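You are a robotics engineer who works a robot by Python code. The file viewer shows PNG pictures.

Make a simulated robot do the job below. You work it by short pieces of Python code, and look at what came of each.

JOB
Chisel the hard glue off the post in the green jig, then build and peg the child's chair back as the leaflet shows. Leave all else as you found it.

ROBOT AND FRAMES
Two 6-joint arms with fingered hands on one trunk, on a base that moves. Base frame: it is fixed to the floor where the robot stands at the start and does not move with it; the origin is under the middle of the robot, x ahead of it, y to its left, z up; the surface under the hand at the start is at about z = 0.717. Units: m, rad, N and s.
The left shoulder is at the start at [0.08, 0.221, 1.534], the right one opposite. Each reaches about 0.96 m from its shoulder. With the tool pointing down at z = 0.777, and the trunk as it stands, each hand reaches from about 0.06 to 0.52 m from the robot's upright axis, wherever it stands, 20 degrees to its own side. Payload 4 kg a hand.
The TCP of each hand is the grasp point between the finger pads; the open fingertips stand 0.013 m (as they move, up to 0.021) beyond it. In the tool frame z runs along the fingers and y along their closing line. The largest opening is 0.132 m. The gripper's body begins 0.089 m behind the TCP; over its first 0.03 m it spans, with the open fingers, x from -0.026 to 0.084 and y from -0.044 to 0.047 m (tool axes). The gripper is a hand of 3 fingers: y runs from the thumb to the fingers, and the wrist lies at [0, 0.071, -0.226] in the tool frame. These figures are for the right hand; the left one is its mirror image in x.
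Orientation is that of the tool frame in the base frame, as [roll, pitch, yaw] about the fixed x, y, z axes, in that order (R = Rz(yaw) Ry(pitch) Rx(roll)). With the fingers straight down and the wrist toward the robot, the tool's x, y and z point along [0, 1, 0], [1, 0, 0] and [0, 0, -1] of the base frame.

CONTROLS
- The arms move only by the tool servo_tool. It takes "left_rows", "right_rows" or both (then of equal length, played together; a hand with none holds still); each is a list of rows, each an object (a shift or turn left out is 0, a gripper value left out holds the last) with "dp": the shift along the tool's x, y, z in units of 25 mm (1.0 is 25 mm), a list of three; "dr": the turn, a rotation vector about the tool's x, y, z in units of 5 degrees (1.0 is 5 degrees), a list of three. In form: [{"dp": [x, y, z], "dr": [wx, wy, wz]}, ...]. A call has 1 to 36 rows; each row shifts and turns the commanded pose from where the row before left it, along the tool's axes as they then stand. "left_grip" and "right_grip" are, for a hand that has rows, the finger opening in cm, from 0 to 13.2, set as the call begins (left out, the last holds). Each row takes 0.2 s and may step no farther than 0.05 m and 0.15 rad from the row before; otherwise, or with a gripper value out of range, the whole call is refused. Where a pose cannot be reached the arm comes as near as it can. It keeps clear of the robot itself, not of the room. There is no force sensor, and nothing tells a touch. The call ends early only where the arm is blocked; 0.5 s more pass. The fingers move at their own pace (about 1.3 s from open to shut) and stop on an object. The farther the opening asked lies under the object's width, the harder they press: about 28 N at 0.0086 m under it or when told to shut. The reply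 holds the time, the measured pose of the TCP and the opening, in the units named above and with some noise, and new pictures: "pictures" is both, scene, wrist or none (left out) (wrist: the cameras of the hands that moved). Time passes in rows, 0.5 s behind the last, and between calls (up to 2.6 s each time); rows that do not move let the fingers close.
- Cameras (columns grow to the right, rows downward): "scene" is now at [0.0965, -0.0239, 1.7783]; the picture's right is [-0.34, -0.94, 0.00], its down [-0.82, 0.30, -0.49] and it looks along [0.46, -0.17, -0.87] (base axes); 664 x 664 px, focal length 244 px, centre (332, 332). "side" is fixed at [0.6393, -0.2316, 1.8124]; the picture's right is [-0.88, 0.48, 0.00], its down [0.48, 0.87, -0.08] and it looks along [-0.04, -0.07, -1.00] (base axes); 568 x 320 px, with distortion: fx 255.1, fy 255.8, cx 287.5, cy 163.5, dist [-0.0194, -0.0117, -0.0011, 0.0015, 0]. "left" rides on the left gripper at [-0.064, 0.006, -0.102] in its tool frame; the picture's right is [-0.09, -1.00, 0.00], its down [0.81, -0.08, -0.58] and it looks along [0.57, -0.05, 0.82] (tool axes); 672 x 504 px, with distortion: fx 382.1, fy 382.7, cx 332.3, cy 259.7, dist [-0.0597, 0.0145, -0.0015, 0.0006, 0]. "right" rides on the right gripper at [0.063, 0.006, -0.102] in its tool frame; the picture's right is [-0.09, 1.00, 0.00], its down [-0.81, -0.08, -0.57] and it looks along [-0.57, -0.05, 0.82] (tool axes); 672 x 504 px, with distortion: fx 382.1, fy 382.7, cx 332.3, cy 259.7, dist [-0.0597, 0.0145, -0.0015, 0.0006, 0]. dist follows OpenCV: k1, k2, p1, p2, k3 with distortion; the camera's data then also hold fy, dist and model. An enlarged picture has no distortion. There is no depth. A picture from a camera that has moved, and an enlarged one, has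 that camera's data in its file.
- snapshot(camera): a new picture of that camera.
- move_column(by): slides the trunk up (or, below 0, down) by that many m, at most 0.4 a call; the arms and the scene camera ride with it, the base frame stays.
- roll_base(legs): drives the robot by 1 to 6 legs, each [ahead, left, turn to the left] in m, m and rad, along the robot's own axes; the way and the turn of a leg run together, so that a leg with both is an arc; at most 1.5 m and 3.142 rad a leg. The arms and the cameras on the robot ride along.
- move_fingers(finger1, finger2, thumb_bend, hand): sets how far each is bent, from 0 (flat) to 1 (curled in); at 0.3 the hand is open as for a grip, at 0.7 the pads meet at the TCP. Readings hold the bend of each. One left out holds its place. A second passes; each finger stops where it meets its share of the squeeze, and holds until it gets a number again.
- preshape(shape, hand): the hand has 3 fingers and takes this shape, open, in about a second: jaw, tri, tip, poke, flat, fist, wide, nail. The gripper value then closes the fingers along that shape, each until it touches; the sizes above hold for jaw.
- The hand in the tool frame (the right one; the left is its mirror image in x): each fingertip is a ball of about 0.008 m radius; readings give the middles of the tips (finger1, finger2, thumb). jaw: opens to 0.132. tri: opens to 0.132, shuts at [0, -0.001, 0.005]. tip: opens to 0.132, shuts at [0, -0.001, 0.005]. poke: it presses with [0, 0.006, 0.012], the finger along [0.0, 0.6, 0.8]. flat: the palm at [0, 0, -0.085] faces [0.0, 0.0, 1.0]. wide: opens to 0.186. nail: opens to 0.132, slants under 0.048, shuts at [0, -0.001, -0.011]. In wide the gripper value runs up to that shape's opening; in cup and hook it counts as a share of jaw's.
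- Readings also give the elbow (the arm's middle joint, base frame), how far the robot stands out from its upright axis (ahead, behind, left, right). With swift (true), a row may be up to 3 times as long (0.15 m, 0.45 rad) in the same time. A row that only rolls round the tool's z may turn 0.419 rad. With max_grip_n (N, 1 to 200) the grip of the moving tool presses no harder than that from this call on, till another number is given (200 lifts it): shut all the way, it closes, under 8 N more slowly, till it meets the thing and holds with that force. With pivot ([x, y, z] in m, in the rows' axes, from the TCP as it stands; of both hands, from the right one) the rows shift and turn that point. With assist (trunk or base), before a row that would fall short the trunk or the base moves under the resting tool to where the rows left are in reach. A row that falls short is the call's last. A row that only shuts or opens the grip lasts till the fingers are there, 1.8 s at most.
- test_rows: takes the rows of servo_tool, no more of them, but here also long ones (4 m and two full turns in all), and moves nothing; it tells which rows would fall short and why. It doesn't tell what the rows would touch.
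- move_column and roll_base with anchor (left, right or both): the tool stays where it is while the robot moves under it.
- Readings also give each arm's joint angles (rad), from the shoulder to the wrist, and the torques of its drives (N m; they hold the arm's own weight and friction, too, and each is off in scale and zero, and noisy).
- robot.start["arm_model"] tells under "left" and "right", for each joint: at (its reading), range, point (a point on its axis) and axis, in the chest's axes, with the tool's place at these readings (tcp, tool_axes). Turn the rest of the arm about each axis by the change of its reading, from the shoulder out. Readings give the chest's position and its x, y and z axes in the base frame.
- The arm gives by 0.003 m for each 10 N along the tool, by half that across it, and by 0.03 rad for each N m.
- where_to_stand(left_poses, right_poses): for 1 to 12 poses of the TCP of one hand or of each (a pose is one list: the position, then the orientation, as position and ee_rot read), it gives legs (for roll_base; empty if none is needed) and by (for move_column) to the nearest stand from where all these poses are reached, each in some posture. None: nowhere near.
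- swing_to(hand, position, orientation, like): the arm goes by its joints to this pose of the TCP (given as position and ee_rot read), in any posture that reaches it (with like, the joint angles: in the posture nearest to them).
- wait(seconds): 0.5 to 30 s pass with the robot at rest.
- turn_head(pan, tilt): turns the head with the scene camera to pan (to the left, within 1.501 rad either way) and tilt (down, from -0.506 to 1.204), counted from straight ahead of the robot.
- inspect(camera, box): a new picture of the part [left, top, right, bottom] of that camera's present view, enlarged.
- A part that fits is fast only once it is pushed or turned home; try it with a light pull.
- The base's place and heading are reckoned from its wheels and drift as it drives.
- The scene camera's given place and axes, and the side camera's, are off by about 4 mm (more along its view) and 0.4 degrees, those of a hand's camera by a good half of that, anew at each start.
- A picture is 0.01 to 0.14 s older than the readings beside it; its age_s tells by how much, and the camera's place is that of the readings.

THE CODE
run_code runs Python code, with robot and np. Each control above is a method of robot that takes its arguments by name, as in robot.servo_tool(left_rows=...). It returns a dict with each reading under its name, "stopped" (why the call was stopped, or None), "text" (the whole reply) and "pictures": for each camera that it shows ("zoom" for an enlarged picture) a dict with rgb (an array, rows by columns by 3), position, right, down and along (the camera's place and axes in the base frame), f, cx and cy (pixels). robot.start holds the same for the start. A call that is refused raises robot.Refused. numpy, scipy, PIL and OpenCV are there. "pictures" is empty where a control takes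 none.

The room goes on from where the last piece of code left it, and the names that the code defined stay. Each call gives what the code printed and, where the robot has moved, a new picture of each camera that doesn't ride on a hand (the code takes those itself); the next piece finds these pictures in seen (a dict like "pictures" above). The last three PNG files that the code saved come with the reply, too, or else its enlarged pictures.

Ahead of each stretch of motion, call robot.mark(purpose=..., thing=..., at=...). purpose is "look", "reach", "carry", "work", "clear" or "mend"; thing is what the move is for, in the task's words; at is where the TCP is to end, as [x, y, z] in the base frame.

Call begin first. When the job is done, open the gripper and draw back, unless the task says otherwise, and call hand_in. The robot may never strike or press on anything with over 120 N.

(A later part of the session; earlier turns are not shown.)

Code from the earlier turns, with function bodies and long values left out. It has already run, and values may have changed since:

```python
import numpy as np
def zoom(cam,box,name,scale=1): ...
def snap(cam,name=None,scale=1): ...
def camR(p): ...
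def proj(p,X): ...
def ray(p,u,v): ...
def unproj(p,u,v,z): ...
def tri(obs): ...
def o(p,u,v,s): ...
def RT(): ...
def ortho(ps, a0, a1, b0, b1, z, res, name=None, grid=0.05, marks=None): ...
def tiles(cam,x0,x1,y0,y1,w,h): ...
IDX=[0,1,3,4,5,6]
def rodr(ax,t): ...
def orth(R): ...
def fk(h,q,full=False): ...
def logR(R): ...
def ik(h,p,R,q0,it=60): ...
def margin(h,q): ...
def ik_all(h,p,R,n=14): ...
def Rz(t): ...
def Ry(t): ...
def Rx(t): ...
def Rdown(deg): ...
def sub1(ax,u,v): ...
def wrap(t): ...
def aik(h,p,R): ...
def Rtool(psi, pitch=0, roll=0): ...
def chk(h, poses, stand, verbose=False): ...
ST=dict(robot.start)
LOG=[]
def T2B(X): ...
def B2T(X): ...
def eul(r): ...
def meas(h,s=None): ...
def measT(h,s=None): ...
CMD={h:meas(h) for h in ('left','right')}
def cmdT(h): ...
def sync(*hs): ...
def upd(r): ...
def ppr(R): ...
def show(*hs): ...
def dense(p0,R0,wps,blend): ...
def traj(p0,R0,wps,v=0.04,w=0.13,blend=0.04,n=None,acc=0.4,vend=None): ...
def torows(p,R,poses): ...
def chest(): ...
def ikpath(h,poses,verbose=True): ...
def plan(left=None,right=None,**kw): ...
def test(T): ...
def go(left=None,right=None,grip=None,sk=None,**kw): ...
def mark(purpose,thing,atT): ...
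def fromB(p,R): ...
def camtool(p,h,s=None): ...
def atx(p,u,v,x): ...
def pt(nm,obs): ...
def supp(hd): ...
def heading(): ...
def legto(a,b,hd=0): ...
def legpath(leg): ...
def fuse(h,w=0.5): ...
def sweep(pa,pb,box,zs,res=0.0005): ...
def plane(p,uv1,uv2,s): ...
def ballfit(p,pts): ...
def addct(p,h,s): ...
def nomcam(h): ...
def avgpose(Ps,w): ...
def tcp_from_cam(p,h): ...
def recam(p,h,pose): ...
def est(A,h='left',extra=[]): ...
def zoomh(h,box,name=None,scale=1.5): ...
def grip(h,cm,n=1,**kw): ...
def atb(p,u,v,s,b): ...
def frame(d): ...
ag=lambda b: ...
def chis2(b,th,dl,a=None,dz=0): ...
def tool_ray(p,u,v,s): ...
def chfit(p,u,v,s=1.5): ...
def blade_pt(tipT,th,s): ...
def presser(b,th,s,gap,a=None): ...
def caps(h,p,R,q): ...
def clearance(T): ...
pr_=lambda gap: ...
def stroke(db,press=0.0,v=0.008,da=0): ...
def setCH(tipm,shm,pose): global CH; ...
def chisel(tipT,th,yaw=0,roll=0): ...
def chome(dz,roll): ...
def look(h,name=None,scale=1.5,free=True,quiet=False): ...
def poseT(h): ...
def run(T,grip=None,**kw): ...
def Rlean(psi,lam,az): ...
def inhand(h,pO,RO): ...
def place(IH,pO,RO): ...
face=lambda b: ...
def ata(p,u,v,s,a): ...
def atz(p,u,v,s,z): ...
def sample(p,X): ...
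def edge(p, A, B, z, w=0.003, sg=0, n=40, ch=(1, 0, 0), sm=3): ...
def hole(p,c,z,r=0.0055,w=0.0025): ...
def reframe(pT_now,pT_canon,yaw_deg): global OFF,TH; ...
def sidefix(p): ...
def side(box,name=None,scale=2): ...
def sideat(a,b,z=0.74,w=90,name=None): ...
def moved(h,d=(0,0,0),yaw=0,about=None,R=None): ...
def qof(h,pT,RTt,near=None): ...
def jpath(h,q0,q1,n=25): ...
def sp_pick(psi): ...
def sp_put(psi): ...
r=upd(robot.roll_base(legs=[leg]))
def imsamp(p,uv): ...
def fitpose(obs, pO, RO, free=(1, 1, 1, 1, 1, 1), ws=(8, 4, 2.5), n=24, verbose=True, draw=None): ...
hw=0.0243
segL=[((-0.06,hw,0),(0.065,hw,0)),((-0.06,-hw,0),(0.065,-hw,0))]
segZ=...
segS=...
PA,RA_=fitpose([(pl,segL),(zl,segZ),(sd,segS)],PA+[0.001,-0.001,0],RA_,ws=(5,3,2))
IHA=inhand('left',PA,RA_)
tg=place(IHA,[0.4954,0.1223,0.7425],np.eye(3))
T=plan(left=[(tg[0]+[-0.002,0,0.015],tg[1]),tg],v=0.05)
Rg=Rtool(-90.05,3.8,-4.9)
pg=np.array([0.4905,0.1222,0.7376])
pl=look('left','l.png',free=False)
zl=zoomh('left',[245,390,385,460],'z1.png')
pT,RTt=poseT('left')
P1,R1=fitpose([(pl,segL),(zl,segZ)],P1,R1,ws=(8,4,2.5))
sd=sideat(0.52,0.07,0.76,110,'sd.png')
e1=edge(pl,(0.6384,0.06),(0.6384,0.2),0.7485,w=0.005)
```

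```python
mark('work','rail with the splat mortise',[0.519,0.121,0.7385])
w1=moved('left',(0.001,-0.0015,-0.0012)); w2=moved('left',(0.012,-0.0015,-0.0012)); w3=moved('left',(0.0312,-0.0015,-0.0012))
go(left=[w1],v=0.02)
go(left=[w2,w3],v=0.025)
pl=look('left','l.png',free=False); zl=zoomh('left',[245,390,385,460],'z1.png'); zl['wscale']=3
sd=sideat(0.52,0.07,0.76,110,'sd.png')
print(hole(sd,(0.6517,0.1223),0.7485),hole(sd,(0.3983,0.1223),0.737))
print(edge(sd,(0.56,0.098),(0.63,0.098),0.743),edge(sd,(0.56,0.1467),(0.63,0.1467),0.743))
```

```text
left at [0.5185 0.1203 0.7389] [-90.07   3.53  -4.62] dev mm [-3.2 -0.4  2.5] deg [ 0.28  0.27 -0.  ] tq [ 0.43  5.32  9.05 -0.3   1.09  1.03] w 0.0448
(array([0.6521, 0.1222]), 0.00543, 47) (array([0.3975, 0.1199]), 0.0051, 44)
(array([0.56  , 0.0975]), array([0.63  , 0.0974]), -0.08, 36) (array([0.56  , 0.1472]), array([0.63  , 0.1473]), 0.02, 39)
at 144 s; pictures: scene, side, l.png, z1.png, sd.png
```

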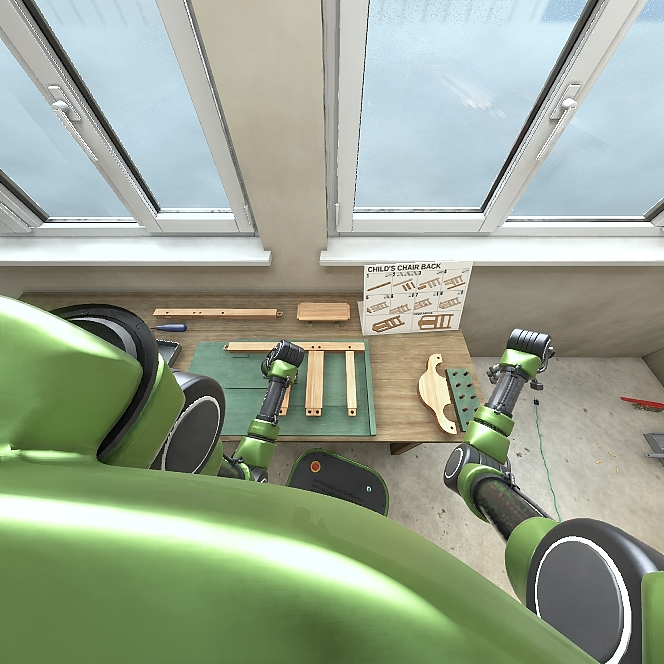

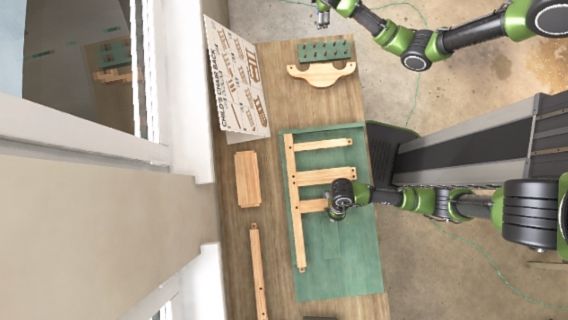

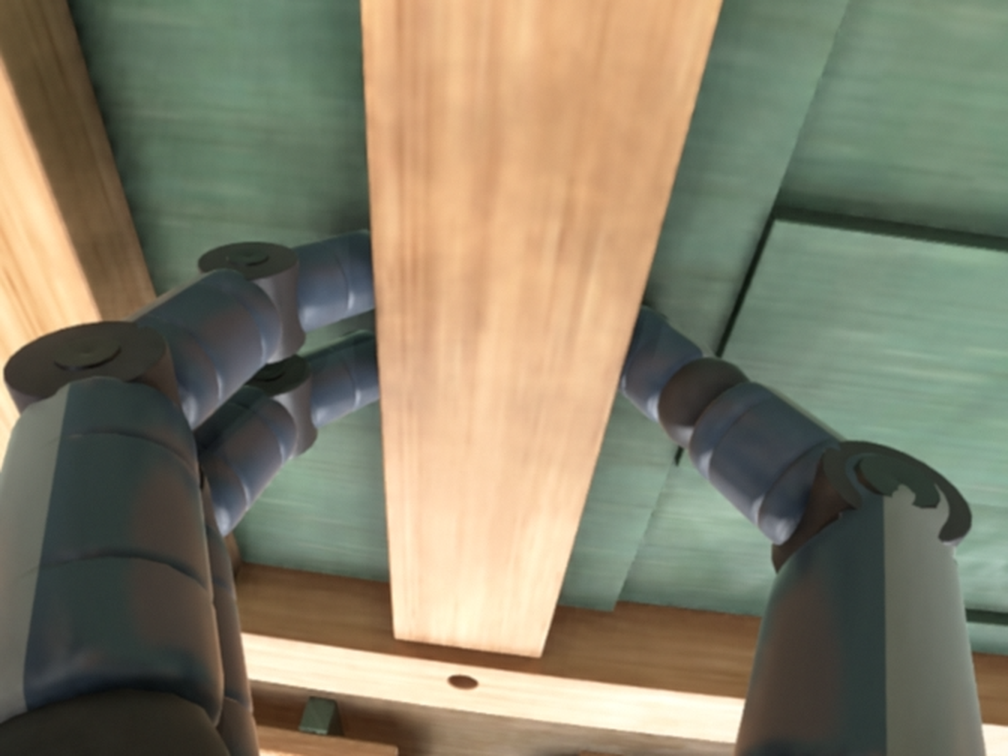

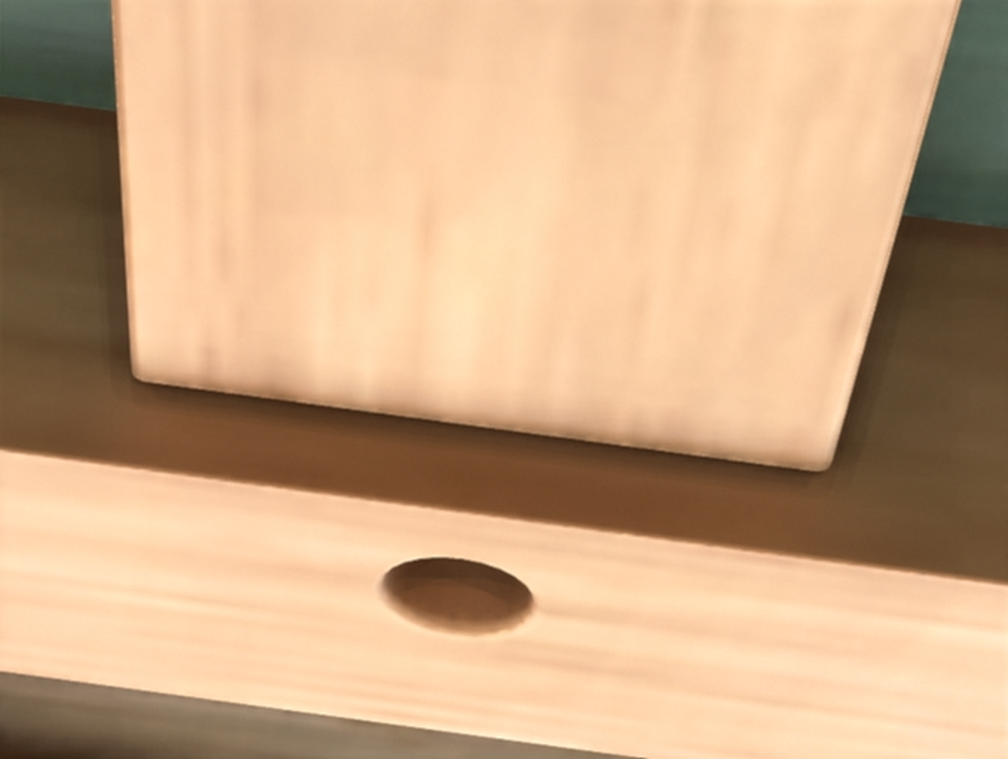

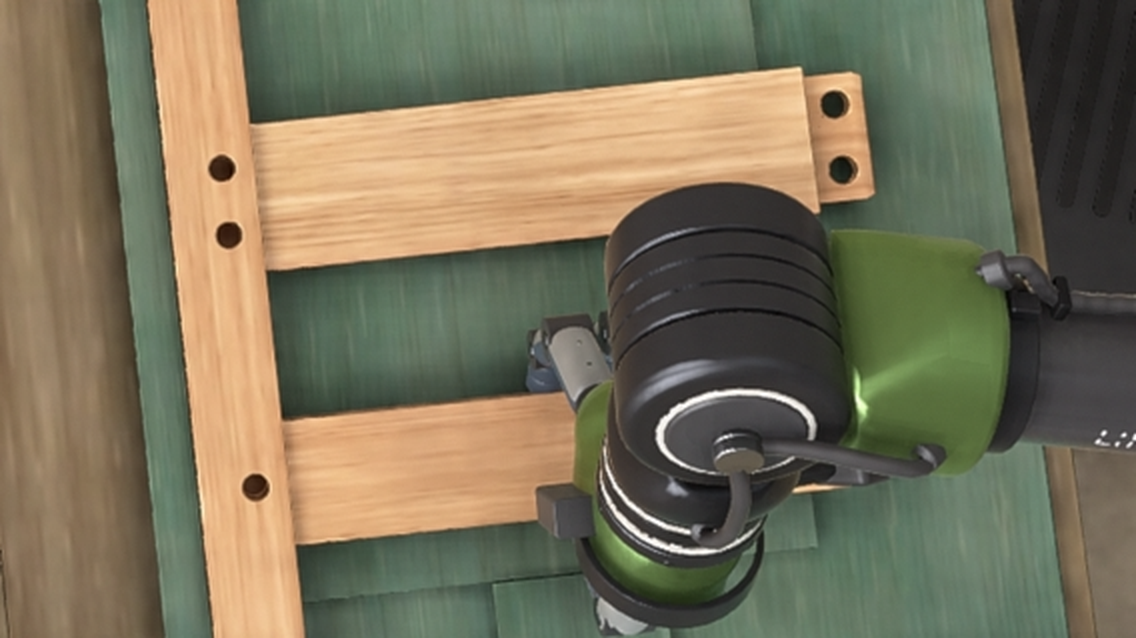

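```python
ss=sideat(0.847,-0.015,0.735,130,'sd.png')
zs=zoom('scene',[290,288,360,338],'z1.png',1.5)
ortho([ss],0.78,0.92,-0.16,0.13,0.735,0.0003,'or.png',grid=0.02)
print(B2T(ss['position']),B2T(zs['position']))
```

```text
[0.6801 0.0277 1.8124] [ 0.1754 -0.0657  1.6058]
at 144 s; pictures: sd.png, z1.png, or.png
```

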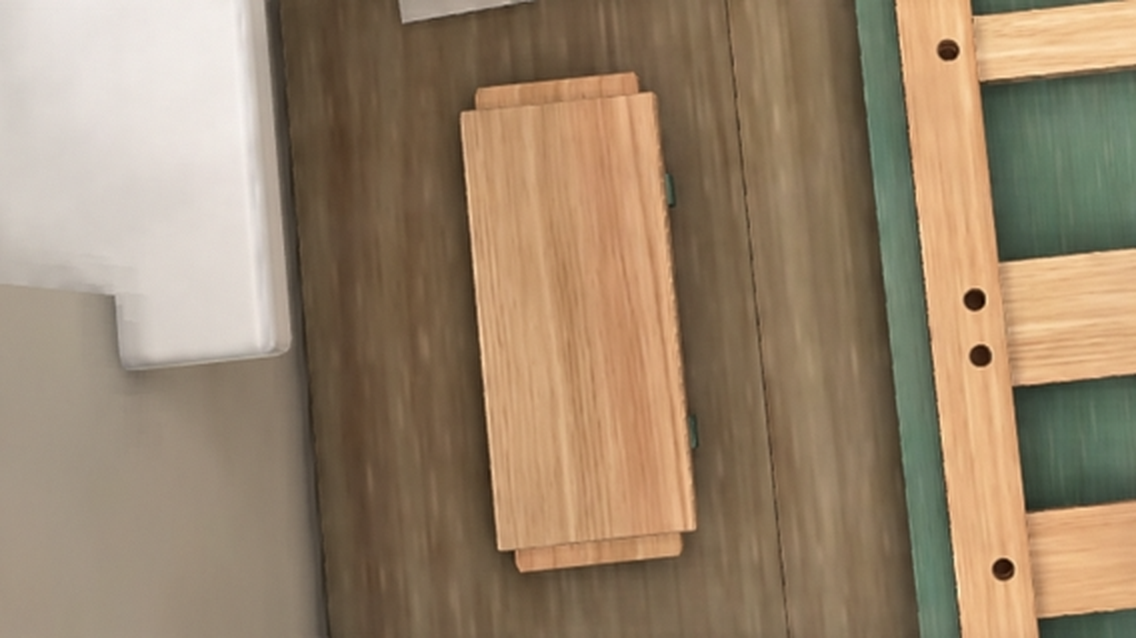

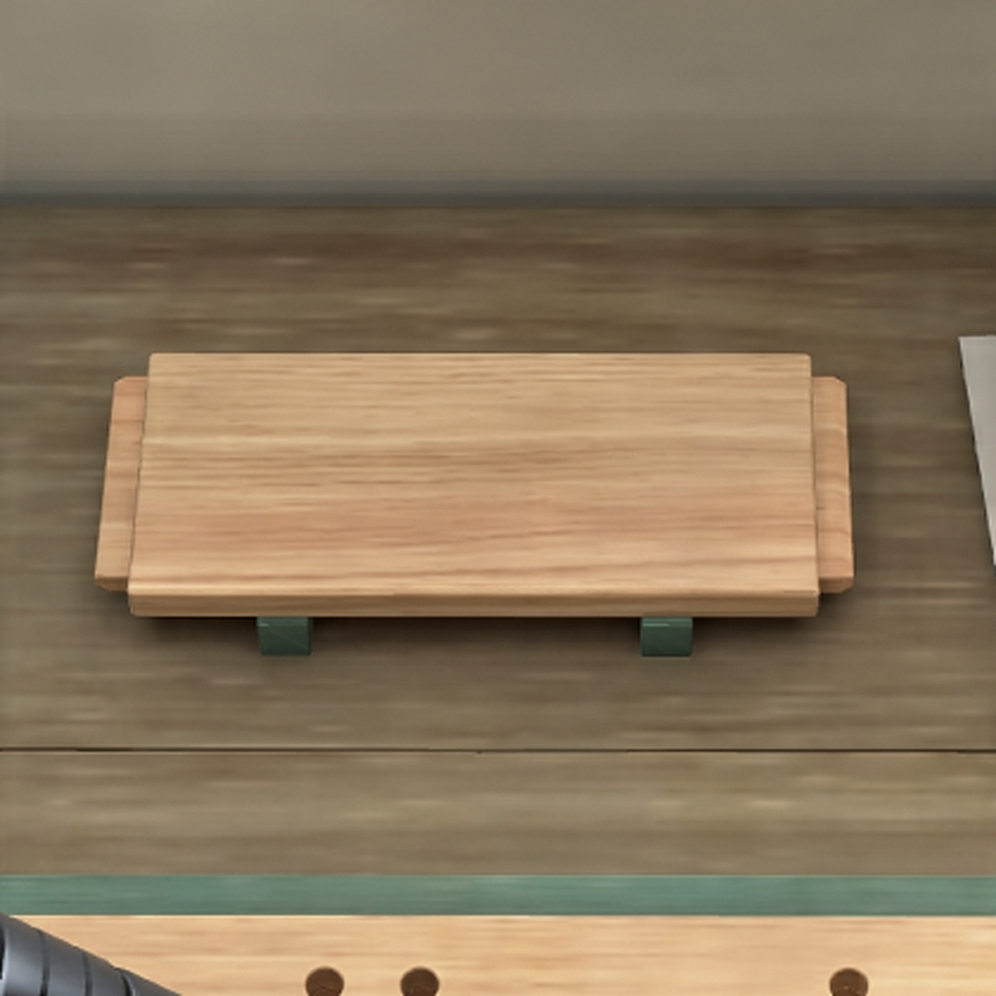

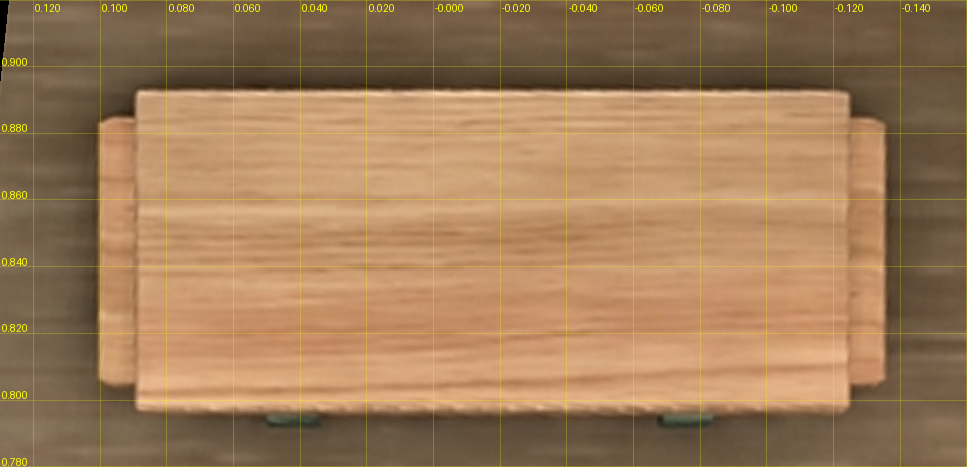

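```python
hs=[atz(zs,u,984,1.5,0.7485) for u in (324,419,849)]; print(np.round(hs,4))
off=np.mean(np.array(hs)-np.array([[0.652,b,0.7485] for b in (0.0206,-0.0065,-0.128)]),0); print(off)
zs2=dict(zs); zs2['position']=zs['position']-RT()@off
for nm,a,b in (('nl',(129,593),(694,531)),('nr',(819,595),(651,92)),('fl',(150,353),(498,550)),('fr',(810,354),(460,112))):
    pt(nm,[o(zs2,*a,1.5),o(ss,*b,2)])
print('bottom',ata(zs2,470,616,1.5,0.798),'top',ata(zs2,470,593,1.5,0.798),'block foot',atz(zs2,285,656,1.5,0.706),'block top',ata(zs2,285,627,1.5,0.7925))
p0,R0=cmdT('left')
RS_=Rtool(180)
T=plan(left=[(p0+[-0.002,0,0.04],R0),([0.66,0.07,0.80],Rtool(-135)),([0.80,-0.005,0.79],Rtool(-175)),([0.845,-0.018,0.77],RS_)],v=0.2); test(T)
```

```text
[[ 0.6525  0.0158  0.7485]
 [ 0.6527 -0.011   0.7485]
 [ 0.6535 -0.1321  0.7485]]
[ 0.0009 -0.0045  0.    ]
nl [0.7983 0.0894 0.7318] [array([-1.1,  0.1]), array([-0.1, -0.5])]
nr [ 0.7987 -0.1245  0.7324] [array([ 0.9, -0.2]), array([0.1, 0.4])]
fl [0.893  0.0893 0.7327] [array([ 0.6, -0.1]), array([0.1, 0.3])]
fr [ 0.8923 -0.1241  0.7347] [array([ 1. , -0.2]), array([0.1, 0.5])]
bottom [ 0.798  -0.0161  0.721 ] top [ 0.798  -0.0165  0.7333] block foot [0.7929 0.0424 0.706 ] block top [0.7925 0.0411 0.7224]
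   left 14 rows; margins [1.73 0.91 0.58 2.21 0.25 0.21] elbow min 0.94 jump 0.20 end [ 0.09  0.56  0.94 -0.22 -0.83 -2.79]
  test: every row is in reach
left fingertips at the last pose, as now bent (base frame): [[0.747, -0.321, 0.766], [0.737, -0.343, 0.766], [0.796, -0.356, 0.768]]
at 144 s; pictures: scene, side
```

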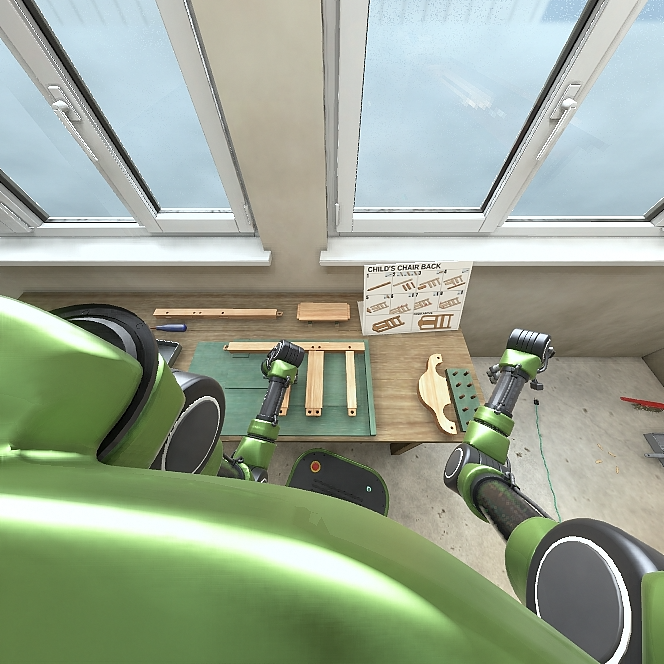

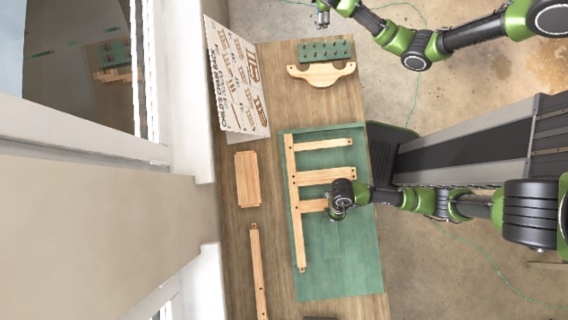

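```python
mark('clear','rail with the splat mortise',p0+[0,0,0.04])
T=plan(left=[(p0+[-0.002,0,0.04],R0)],v=0.12); T['left']=[CMD['left']]+list(T['left'])
run(T,grip={'left':5.8})
mark('reach','splat',[0.8456,-0.0175,0.7315])
go(left=[([0.66,0.07,0.80],Rtool(-135)),([0.80,-0.005,0.79],Rtool(-175)),([0.8455,-0.0175,0.768],RS_)],grip={'left':10.9},v=0.2)
pl=look('left','l.png'); print(ST['left_fingertips'])
print(edge(pl,(0.7985,-0.11),(0.7985,0.02),0.733),edge(pl,(0.8927,-0.11),(0.8927,0.02),0.733),edge(pl,(0.805,-0.1243),(0.885,-0.1243),0.733))
sd=sideat(0.52,0.0,0.76,130,'sd.png')
for b in (0.1223,0.0206,-0.0065,-0.128): print(hole(sd,(0.3983,b),0.737))
```

```text
left at [ 0.8464 -0.0177  0.7689] [-179.95   -0.09   -0.05] dev mm [ 0.9 -0.2  0.9] deg [0.09 0.05 0.05] tq [ 1.08 13.67 10.15 -0.26  0.3   0.27] w 0.1103
[[-0.012, 0.062, 0.0045], [0.0117, 0.0624, 0.0067], [-0.0007, -0.0636, 0.0053]]
(array([ 0.7976, -0.11  ]), array([0.7978, 0.02  ]), 89.88, 28) (array([ 0.8949, -0.11  ]), array([0.895, 0.02 ]), 89.93, 40) (array([ 0.805 , -0.1257]), array([ 0.885 , -0.1252]), 0.39, 18)
(array([0.3961, 0.1216]), 0.00579, 44)
(array([0.4   , 0.0197]), 0.00708, 23)
(array([ 0.3984, -0.0069]), 0.0057, 41)
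(array([ 0.3984, -0.129 ]), 0.00581, 39)
at 149 s; pictures: scene, side, l.png, sd.png
```

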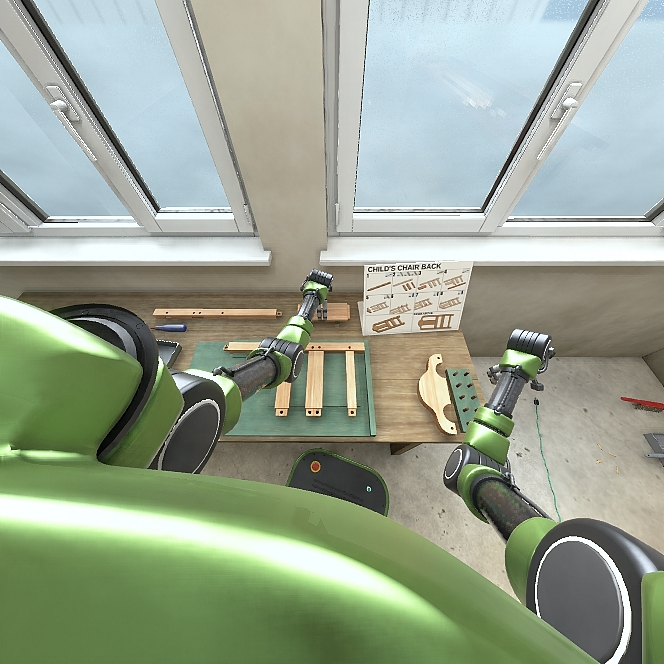

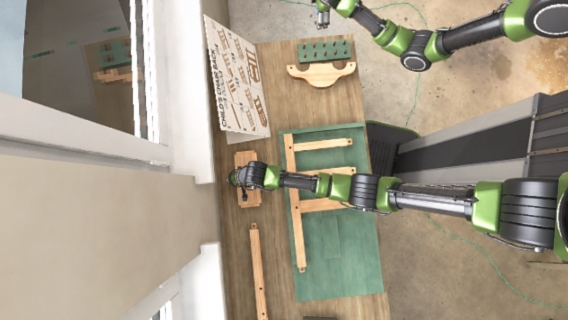

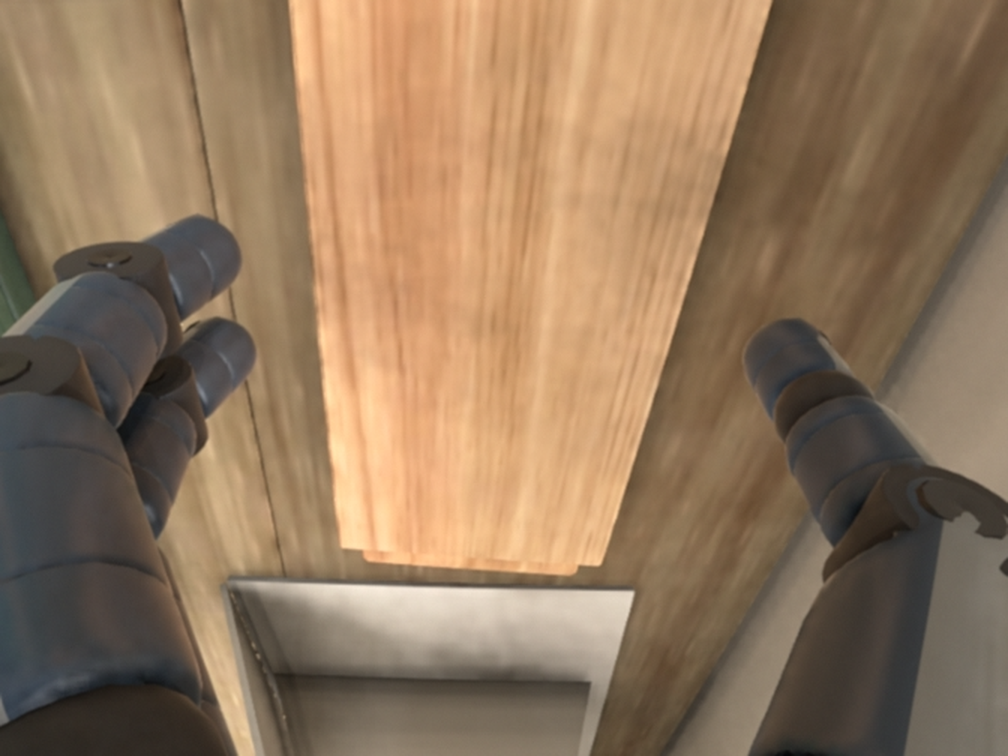

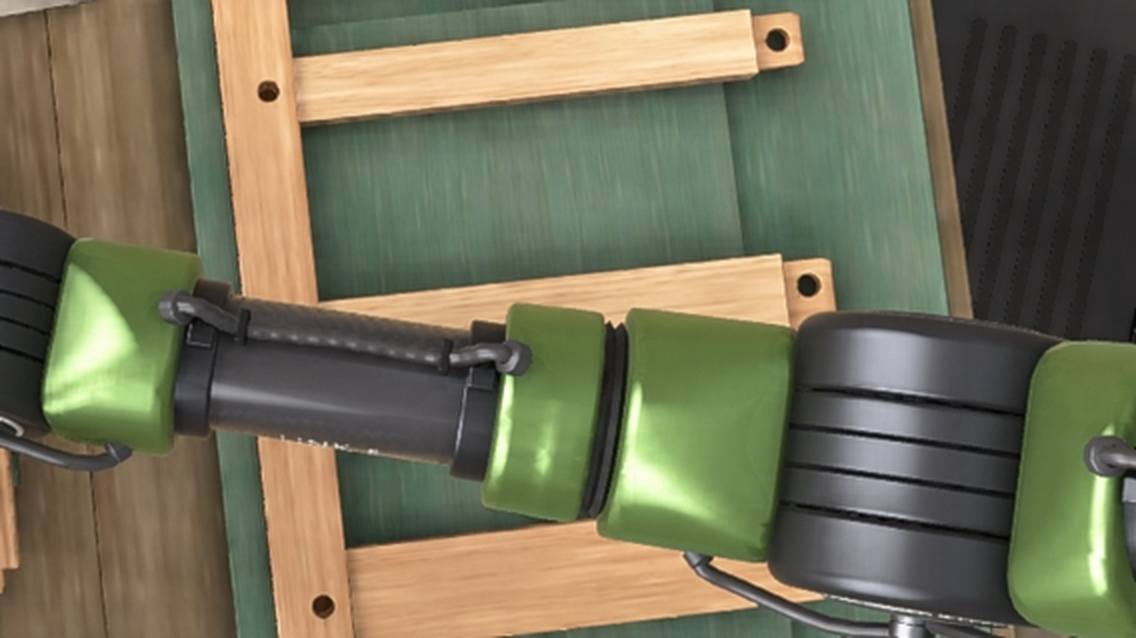

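```python
plh=pl
go(left=[([0.8462,-0.018,0.7332],Rtool(179.95))],v=0.06)
pl=look('left','l.png'); print(ST['left_fingertips'])
for z in (0.731,0.733,0.735,0.737):
    out=[]
    for p_ in (plh,pl):
        a=edge(p_,(0.7985,-0.11),(0.7985,-0.03),z,w=0.005); b=edge(p_,(0.8935,-0.11),(0.8935,-0.03),z,w=0.005); c=edge(p_,(0.805,-0.1243),(0.885,-0.1243),z,w=0.007)
        out.append((round((a[0][0]+a[1][0])/2,4),round((b[0][0]+b[1][0])/2,4),round((b[0][0]+b[1][0]-a[0][0]-a[1][0])/2,4),round((c[0][1]+c[1][1])/2,4)))
    print(z,np.array(out).tolist())
```

```text
left at [ 0.8457 -0.019   0.7345] [-179.87    0.02   -0.04] dev mm [-0.5 -1.   1.3] deg [-0.02  0.04  0.18] tq [-0.27 14.31 10.13 -0.2   0.3   0.17] w 0.1103
[[-0.012, 0.062, 0.0045], [0.0117, 0.0624, 0.0067], [-0.0007, -0.0636, 0.0053]]
0.731 [[0.797, 0.8958, 0.0988, -0.1257], [0.7963, 0.8958, 0.0995, -0.124]]
0.733 [[0.7976, 0.895, 0.0974, -0.1297], [0.7972, 0.8948, 0.0976, -0.1307]]
0.735 [[0.7983, 0.8942, 0.0958, -0.1271], [0.798, 0.8936, 0.0956, -0.1308]]
0.737 [[0.7989, 0.8934, 0.0944, -0.1308], [0.7988, 0.8926, 0.0938, -0.129]]
at 150 s; pictures: scene, side, l.png
```

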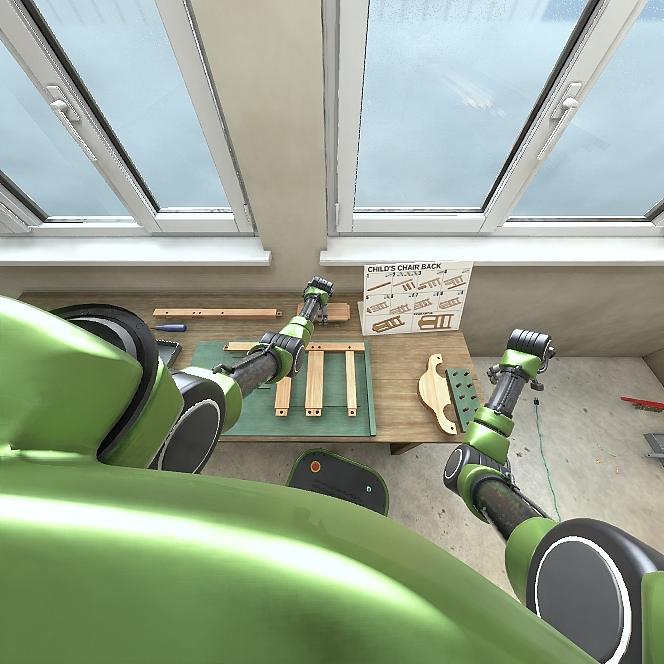

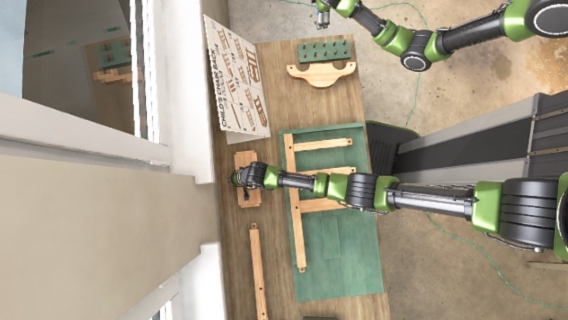

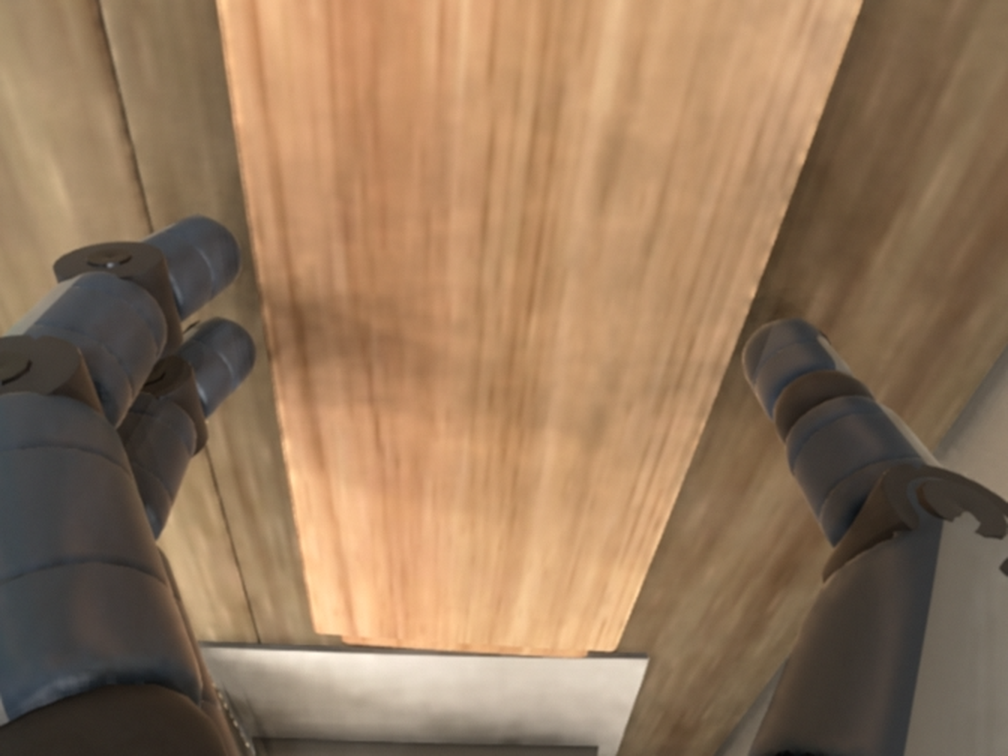

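```python
grip('left',8.4,n=2)
pl0=look('left','l0.png',free=False); print(ST['left_fingertips'])
hs_=0.048
segSp=[((-0.055,hs_,0),(0.10,hs_,0)),((-0.055,-hs_,0),(0.10,-hs_,0)),((0.107,0.0415,0),(0.107,0.046,0)),((0.107,-0.046,0),(0.107,-0.0415,0))]
PS,RS1=fitpose([(pl0,segSp)],[0.8457,-0.018,0.7345],Rz(-np.pi/2),draw=['l0.png'])
# stand for the splat and the second post
p2pick=[([0.838,0.486,0.726],Rtool(180)),([0.838,0.486,0.80],Rtool(180))]
p2put=[([0.365,0.071,0.80],Rtool(0)),([0.365,0.071,0.738],Rtool(0)),([0.397,0.071,0.738],Rtool(0))]
spp=[([0.5245,0.275,0.78],Rtool(180)),([0.5245,0.275,0.738],Rtool(180)),([0.5245,0.25,0.738],Rtool(180))]
for hd in (-20,-10,0,10,20):
  a0=0.362-supp(hd)
  for b0 in (0.25,0.3,0.35,0.4,0.45,0.5,0.55):
    row=[]
    for z in (1.30,1.357,1.45,1.52,1.585):
        S=(a0,b0,hd,z)
        v=[chk('left',spp,S)[0],chk('right',p2pick,S)[0],chk('right',p2put,S)[0]]
        row.append(' '.join('%4.2f'%x if x>0 else '  - ' for x in v))
    print('%5.2f %3d'%(b0,hd),' | '.join(row))
```

```text
left at [ 0.8455 -0.019   0.7343] [-179.85    0.01   -0.12] dev mm [-0.4 -0.3  0.3] deg [-0.    0.09  0.08] tq [-0.56 15.31 10.3  -0.25  0.32  0.09] w 0.0907
[[-0.0123, 0.0527, 0.0052], [0.0122, 0.0538, 0.0062], [0.0005, -0.0529, 0.004]]
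 fit [ 0.8457 -0.0224  0.7353] rpy [  0.54   0.2  -90.03] res [(24, 0.09, 0.1), (24, 0.0, 0.34), (24, -0.05, 0.05), (24, -0.0, 0.0)]
 0.25 -20 0.41   -    -  | 0.51   -    -  | 0.61   -    -  | 0.43   -    -  | 0.26   -    - 
 0.30 -20 0.48   -    -  | 0.63   -    -  | 0.69   -    -  | 0.51   -    -  | 0.21   -    - 
 0.35 -20 0.58   -    -  | 0.72   -    -  | 0.75   -    -  | 0.55   -    -  |   -    -    - 
 0.40 -20 0.54   -    -  | 0.68   -    -  | 0.76   -    -  | 0.36   -  0.01 |   -    -    - 
 0.45 -20 0.53   -    -  | 0.66   -    -  | 0.58   -    -  | 0.04   -  0.05 |   -    -    - 
 0.50 -20 0.53   -    -  | 0.66   -    -  | 0.34   -    -  |   -    -  0.09 |   -    -    - 
 0.55 -20 0.54   -    -  | 0.56   -    -  |   -    -    -  |   -    -    -  |   -    -    - 
 0.25 -10 0.46   -    -  | 0.53   -    -  | 0.63   -    -  | 0.45   -    -  | 0.24   -  0.10
 0.30 -10 0.56   -    -  | 0.64   -    -  | 0.70   -    -  | 0.51   -    -  |   -    -  0.13
 0.35 -10 0.58   -    -  | 0.72   -    -  | 0.74   -    -  | 0.42   -    -  |   -    -  0.10
 0.40 -10 0.56   -    -  | 0.70   -    -  | 0.64   -    -  | 0.17   -  0.01 |   -    -  0.00
 0.45 -10 0.55   -    -  | 0.68   -    -  | 0.43   -    -  |   -    -  0.05 |   -    -    - 
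 0.50 -10 0.56   -    -  | 0.65   -    -  | 0.09   -    -  |   -    -  0.09 |   -    -    - 
 0.55 -10 0.59   -    -  | 0.37   -    -  |   -    -    -  |   -    -  0.15 |   -    -    - 
 0.25   0 0.47   -    -  | 0.54   -    -  | 0.64   -    -  | 0.45   -  0.01 | 0.09   -  0.20
 0.30   0 0.57   -    -  | 0.65   -    -  | 0.70   -    -  | 0.49   -  0.00 |   -    -  0.20
 0.35   0 0.59   -    -  | 0.73   -    -  | 0.71   -    -  | 0.30   -  0.01 |   -    -  0.21
 0.40   0 0.57   -    -  | 0.71   -    -  | 0.54   -    -  |   -    -  0.05 |   -    -  0.24
 0.45   0 0.57   -    -  | 0.71   -    -  | 0.28   -    -  |   -    -  0.09 |   -    -  0.25
 0.50   0 0.59 0.17   -  | 0.52   -    -  |   -    -    -  |   -    -  0.14 |   -    -  0.06
 0.55   0 0.48 0.17   -  | 0.18   -    -  |   -    -  0.00 |   -    -  0.19 |   -    -    - 
 0.25  10 0.41   -    -  | 0.47   -    -  | 0.59   -    -  | 0.38   -  0.01 |   -    -  0.21
 0.30  10 0.51   -    -  | 0.58   -    -  | 0.62   -    -  | 0.19   -  0.01 |   -    -  0.21
 0.35  10 0.60   -    -  | 0.67   -    -  | 0.49   -    -  |   -    -  0.04 |   -    -  0.23
 0.40  10 0.65   -    -  | 0.73   -    -  | 0.25   -    -  |   -    -  0.07 |   -    -  0.26
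 0.45  10 0.67 0.19   -  | 0.52   -    -  |   -    -    -  |   -    -  0.12 |   -    -  0.27
 0.50  10 0.50 0.24   -  | 0.21   -    -  |   -    -    -  |   -    -  0.17 |   -    -  0.07
 0.55  10 0.12 0.14   -  |   -  0.14   -  |   -    -  0.04 |   -    -  0.22 |   -    -    - 
 0.25  20 0.36   -    -  | 0.42   -    -  | 0.52   -    -  | 0.00   -  0.02 |   -    -  0.21
 0.30  20 0.46   -    -  | 0.52   -    -  | 0.42   -    -  |   -    -  0.03 |   -    -  0.22
 0.35  20 0.55   -    -  | 0.62   -    -  | 0.19   -    -  |   -    -  0.07 |   -    -  0.26
 0.40  20 0.64 0.24   -  | 0.51   -    -  |   -    -    -  |   -    -  0.11 |   -    -  0.30
 0.45  20 0.51 0.29   -  | 0.23 0.04   -  |   -    -    -  |   -    -  0.16 |   -    -  0.27
 0.50  20 0.20 0.19   -  |   -  0.23   -  |   -    -  0.03 |   -    -  0.21 |   -    -  0.05
 0.55  20   -  0.09   -  |   -  0.12   -  |   -    -  0.08 |   -    -  0.26 |   -    -    -
at 151 s; pictures: scene, side, l0.png
```

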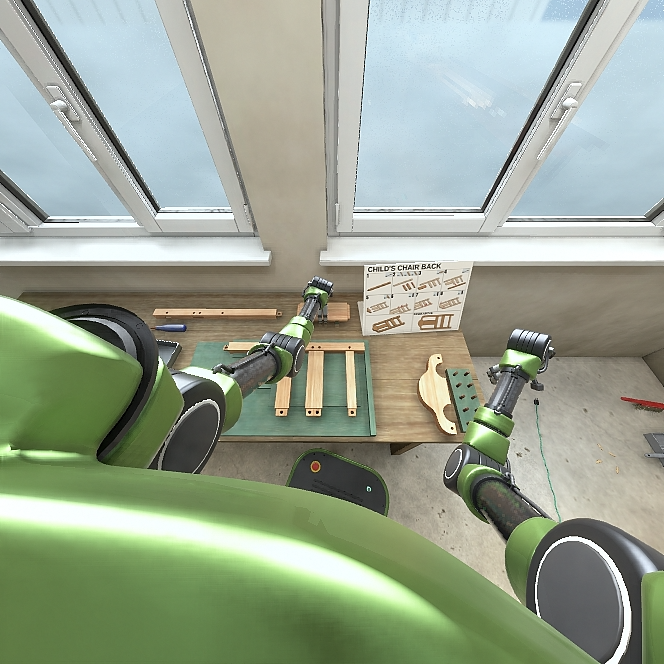

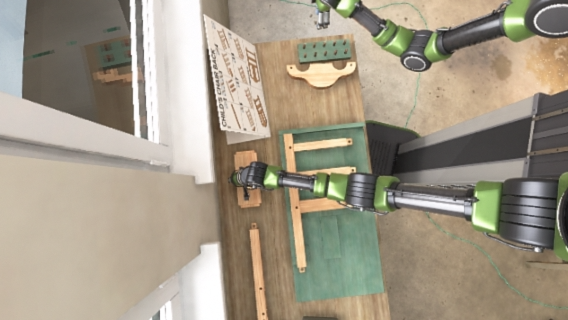

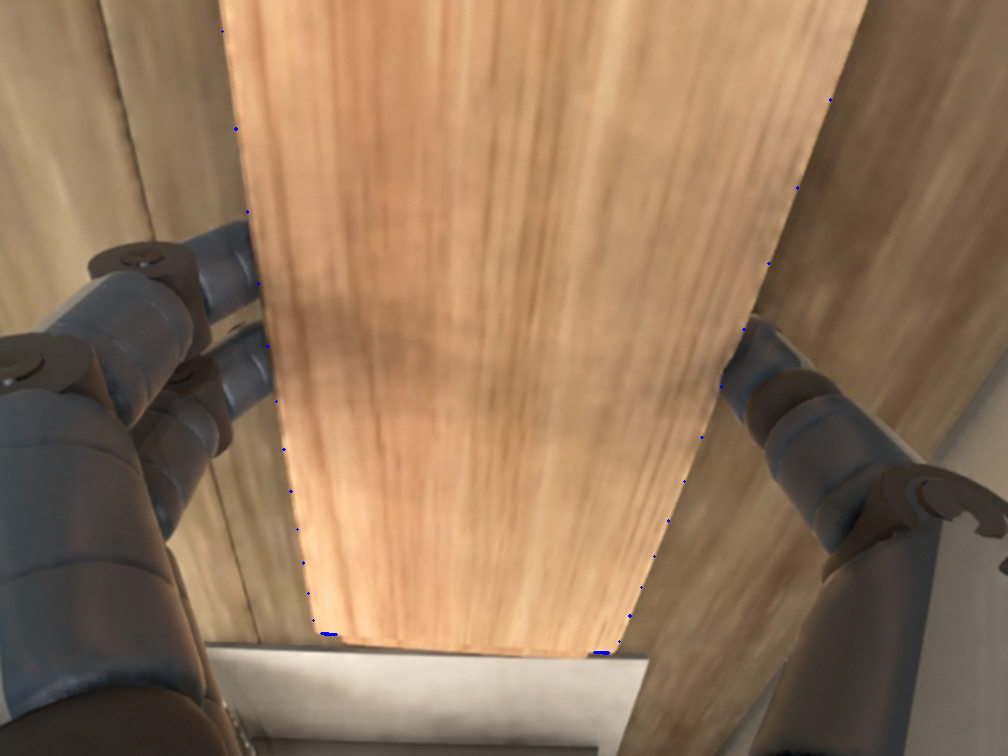

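```python
for hd in (-40,-30,-20,-10,0):
  a0=0.362-supp(hd)
  for b0 in (0.3,0.34,0.38,0.42,0.46,0.5):
    row=[]
    for z in (1.30,1.357,1.40,1.45,1.50):
        S=(a0,b0,hd,z)
        m,q=chk('left',p2pick,S)
        if m>0 and q[0][5]>0: m=-1
        v=[chk('left',spp,S)[0],m,chk('left',p2put[1:],S)[0]]
        row.append(' '.join('%4.2f'%x if x>0 else '  - ' for x in v))
    print('%5.2f %3d'%(b0,hd),' | '.join(row))
```

```text
0.30 -40 0.32   -    -  | 0.48   -  0.07 | 0.60   -  0.17 | 0.62   -  0.30 | 0.50   -  0.46
 0.34 -40 0.38   -    -  | 0.53   -  0.11 | 0.66   -  0.22 | 0.70   -  0.36 | 0.58   -  0.30
 0.38 -40 0.45   -  0.03 | 0.59   -  0.16 | 0.72   -  0.27 | 0.76   -  0.43 | 0.64   -    - 
 0.42 -40 0.53   -  0.09 | 0.67   -  0.22 | 0.78   -  0.34 | 0.81 0.02 0.15 | 0.69   -    - 
 0.46 -40 0.50 0.05 0.15 | 0.64 0.08 0.30 | 0.74 0.10 0.22 | 0.84   -    -  | 0.60   -    - 
 0.50 -40 0.48 0.13 0.24 | 0.61 0.17 0.16 | 0.72 0.20   -  | 0.71   -    -  | 0.44   -    - 
 0.30 -30 0.40   -    -  | 0.55   -  0.09 | 0.67   -  0.19 | 0.66   -  0.33 | 0.54   -  0.28
 0.34 -30 0.47   -  0.01 | 0.61   -  0.14 | 0.74   -  0.25 | 0.73   -  0.41 | 0.60   -    - 
 0.38 -30 0.55   -  0.06 | 0.69   -  0.20 | 0.81   -  0.33 | 0.77   -  0.13 | 0.65   -    - 
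 0.42 -30 0.53 0.04 0.13 | 0.67 0.06 0.28 | 0.77 0.08 0.20 | 0.81   -    -  | 0.58   -    - 
 0.46 -30 0.51 0.12 0.22 | 0.64 0.15 0.14 | 0.75 0.18   -  | 0.70   -    -  | 0.42   -    - 
 0.50 -30 0.50 0.19 0.11 | 0.63 0.24   -  | 0.74 0.08   -  | 0.54   -    -  | 0.19   -    - 
 0.30 -20 0.48   -    -  | 0.63   -  0.11 | 0.69   -  0.23 | 0.69   -  0.38 | 0.56   -    - 
 0.34 -20 0.56   -  0.04 | 0.70   -  0.18 | 0.77   -  0.30 | 0.74   -  0.15 | 0.61   -    - 
 0.38 -20 0.56 0.01 0.11 | 0.70 0.03 0.26 | 0.80 0.05 0.22 | 0.77   -    -  | 0.57   -    - 
 0.42 -20 0.54 0.09 0.19 | 0.67 0.12 0.18 | 0.78 0.00   -  | 0.69   -    -  | 0.42   -    - 
 0.46 -20 0.53 0.17 0.15 | 0.66 0.21   -  | 0.76   -    -  | 0.54   -    -  | 0.20   -    - 
 0.50 -20 0.53 0.25   -  | 0.66 0.15   -  | 0.61   -    -  | 0.34   -    -  |   -    -    - 
 0.30 -10 0.56   -  0.00 | 0.64   -  0.14 | 0.71   -  0.26 | 0.70   -  0.20 | 0.57   -    - 
 0.34 -10 0.59   -  0.07 | 0.72   -  0.22 | 0.78   -  0.29 | 0.74   -    -  | 0.58   -    - 
 0.38 -10 0.56 0.06 0.15 | 0.70 0.08 0.26 | 0.81   -    -  | 0.71   -    -  | 0.44   -    - 
 0.42 -10 0.55 0.13 0.25 | 0.69 0.14   -  | 0.79   -    -  | 0.57   -    -  | 0.24   -    - 
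 0.46 -10 0.55 0.21   -  | 0.68   -    -  | 0.64   -    -  | 0.38   -    -  |   -    -    - 
 0.50 -10 0.56 0.27   -  | 0.65   -    -  | 0.45   -    -  | 0.09   -    -  |   -    -    - 
 0.30   0 0.57   -  0.02 | 0.65   -  0.17 | 0.71   -  0.30 | 0.70   -    -  | 0.56   -    - 
 0.34   0 0.59 0.01 0.10 | 0.72 0.03 0.26 | 0.79   -  0.05 | 0.73   -    -  | 0.48   -    - 
 0.38   0 0.58 0.09 0.19 | 0.72   -    -  | 0.82   -    -  | 0.61   -    -  | 0.31   -    - 
 0.42   0 0.57 0.17   -  | 0.71   -    -  | 0.70   -    -  | 0.45   -    -  | 0.01   -    - 
 0.46   0 0.57 0.20   -  | 0.71   -    -  | 0.53   -    -  | 0.21   -    -  |   -    -    - 
 0.50   0 0.59 0.01   -  | 0.52   -    -  | 0.30   -    -  |   -    -    -  |   -    -    -
at 151 s; pictures: none, as the robot has not moved
```

```python
S2=(0.073,0.42,-20)
leg=legto(*S2); print(leg,legpath(leg))
cT=B2T(ST['chest position']); db=S2[1]-cT[1]
mark('carry','splat',[0.5245,0.272,0.738])
p0,R0=cmdT('left')
T=plan(left=[(p0+[0,0,0.04],R0),([0.70,-0.035,0.79],R0),([0.5245,0.275-db,0.785],R0)],v=0.2); test(T)
run(T)
pl=look('left','l0.png')
r=upd(robot.roll_base(legs=[leg])); print(r['text'][:100]); sync(); show()
pl=look('left','l.png')
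```

```text
[-0.16418209951765658, 0.44484317643853893, -0.005432359466349901] [0.364, 0.364, 0.363, 0.363, 0.362, 0.362, 0.362, 0.362, 0.361, 0.361, 0.361]
   left 4 rows; margins [1.25 1.19 0.84 2.29 0.65 0.22] elbow min 1.17 jump 0.48 end [-0.62  0.05  1.71 -0.57 -1.35 -2.17]
  test: every row is in reach
left fingertips at the last pose, as now bent (base frame): [[0.359, -0.351, 0.778], [0.348, -0.373, 0.777], [0.451, -0.404, 0.779]]
Traceback (most recent call last):
  File "code116", line 7, in <module>
    run(T)
    ~~~^^^
  File "code71", line 12, in run
    r=upd(robot.servo_tool(**a,**kw))
          ~~~~~~~~~~~~~~~~^^^^^^^^^^
Refused: row 1 steps farther than a row can; nothing moved
at 151 s; pictures: scene, side
```

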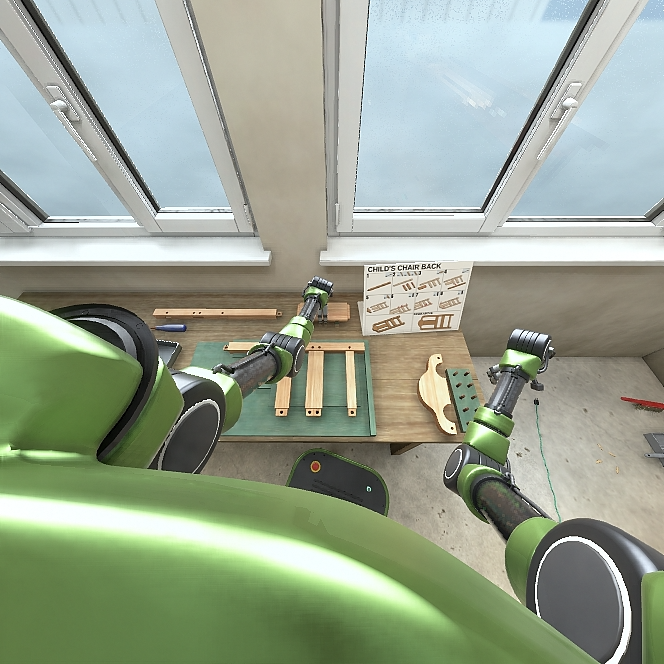

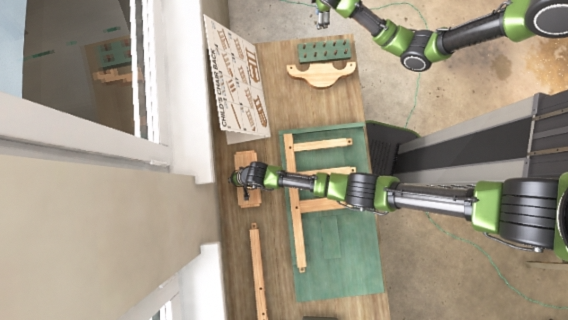

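```python
print([np.round(B2T(p),3).tolist() for p,R in T['left']])
```

```text
[[0.81, -0.023, 0.778], [0.677, -0.057, 0.789], [0.575, -0.153, 0.786], [0.525, -0.201, 0.785]]
at 151 s; pictures: none, as the robot has not moved
```

```python
_traj=traj
def traj(p0,R0,wps,v=0.04,**kw):
    assert v<=0.048,'v is per row'
    return _traj(p0,R0,wps,v=v,**kw)
T=plan(left=[(p0+[0,0,0.04],R0),([0.70,-0.035,0.79],R0),([0.5245,0.275-db,0.785],R0)],v=0.04,acc=0.3,blend=0.025); test(T)
run(T)
pl=look('left','l0.png')
r=upd(robot.roll_base(legs=[leg])); print(r['text'][:100]); sync(); show()
pl=look('left','l.png')
```

```text
left 13 rows; margins [1.25 1.19 0.8  2.29 0.65 0.22] elbow min 0.84 jump 0.21 end [-0.62  0.05  1.71 -0.57 -1.35 -2.17]
  test: every row is in reach
left fingertips at the last pose, as now bent (base frame): [[0.359, -0.351, 0.778], [0.348, -0.373, 0.777], [0.451, -0.404, 0.78]]
  left at [ 0.523  -0.1999  0.7817] [-179.76   -0.08    0.03] dev mm [-1.5  1.1 -3.3] deg [ 0.09 -0.05  0.18] tq [-0.1   8.66 10.81 -0.43  0.23  0.02] w 0.0903
t: 156.7
left_position: [0.5808, 0.0492, 0.783]
left_ee_rot: [-3.141, -0.004, -1.991]
left_width: 0.
left T [0.5155 0.2676 0.783 ] [179.27   0.23   0.03] w 0.0903 dev mm [0. 0. 0.] deg [0. 0. 0.] q [-0.62  0.04  1.71 -0.57 -1.35 -2.16]
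right T [ 0.4711 -0.1527  0.8524] [94.29  0.11 -0.09] w 0.0413 dev mm [0. 0. 0.] deg [0. 0. 0.] q [ 0.23  0.29  1.6  -0.53 -1.43 -2.28]
 t 156.7 chestT [0.0712 0.42   1.3576] hd -20.71
  left at [0.5143 0.2676 0.783 ] [179.33   0.18   0.02] dev mm [-1.2  0.   0. ] deg [0.05 0.01 0.05] tq [-0.88  8.74 10.56 -0.48  0.28  0.13] w 0.0903
at 157 s; pictures: scene, side, l0.png, l.png
```

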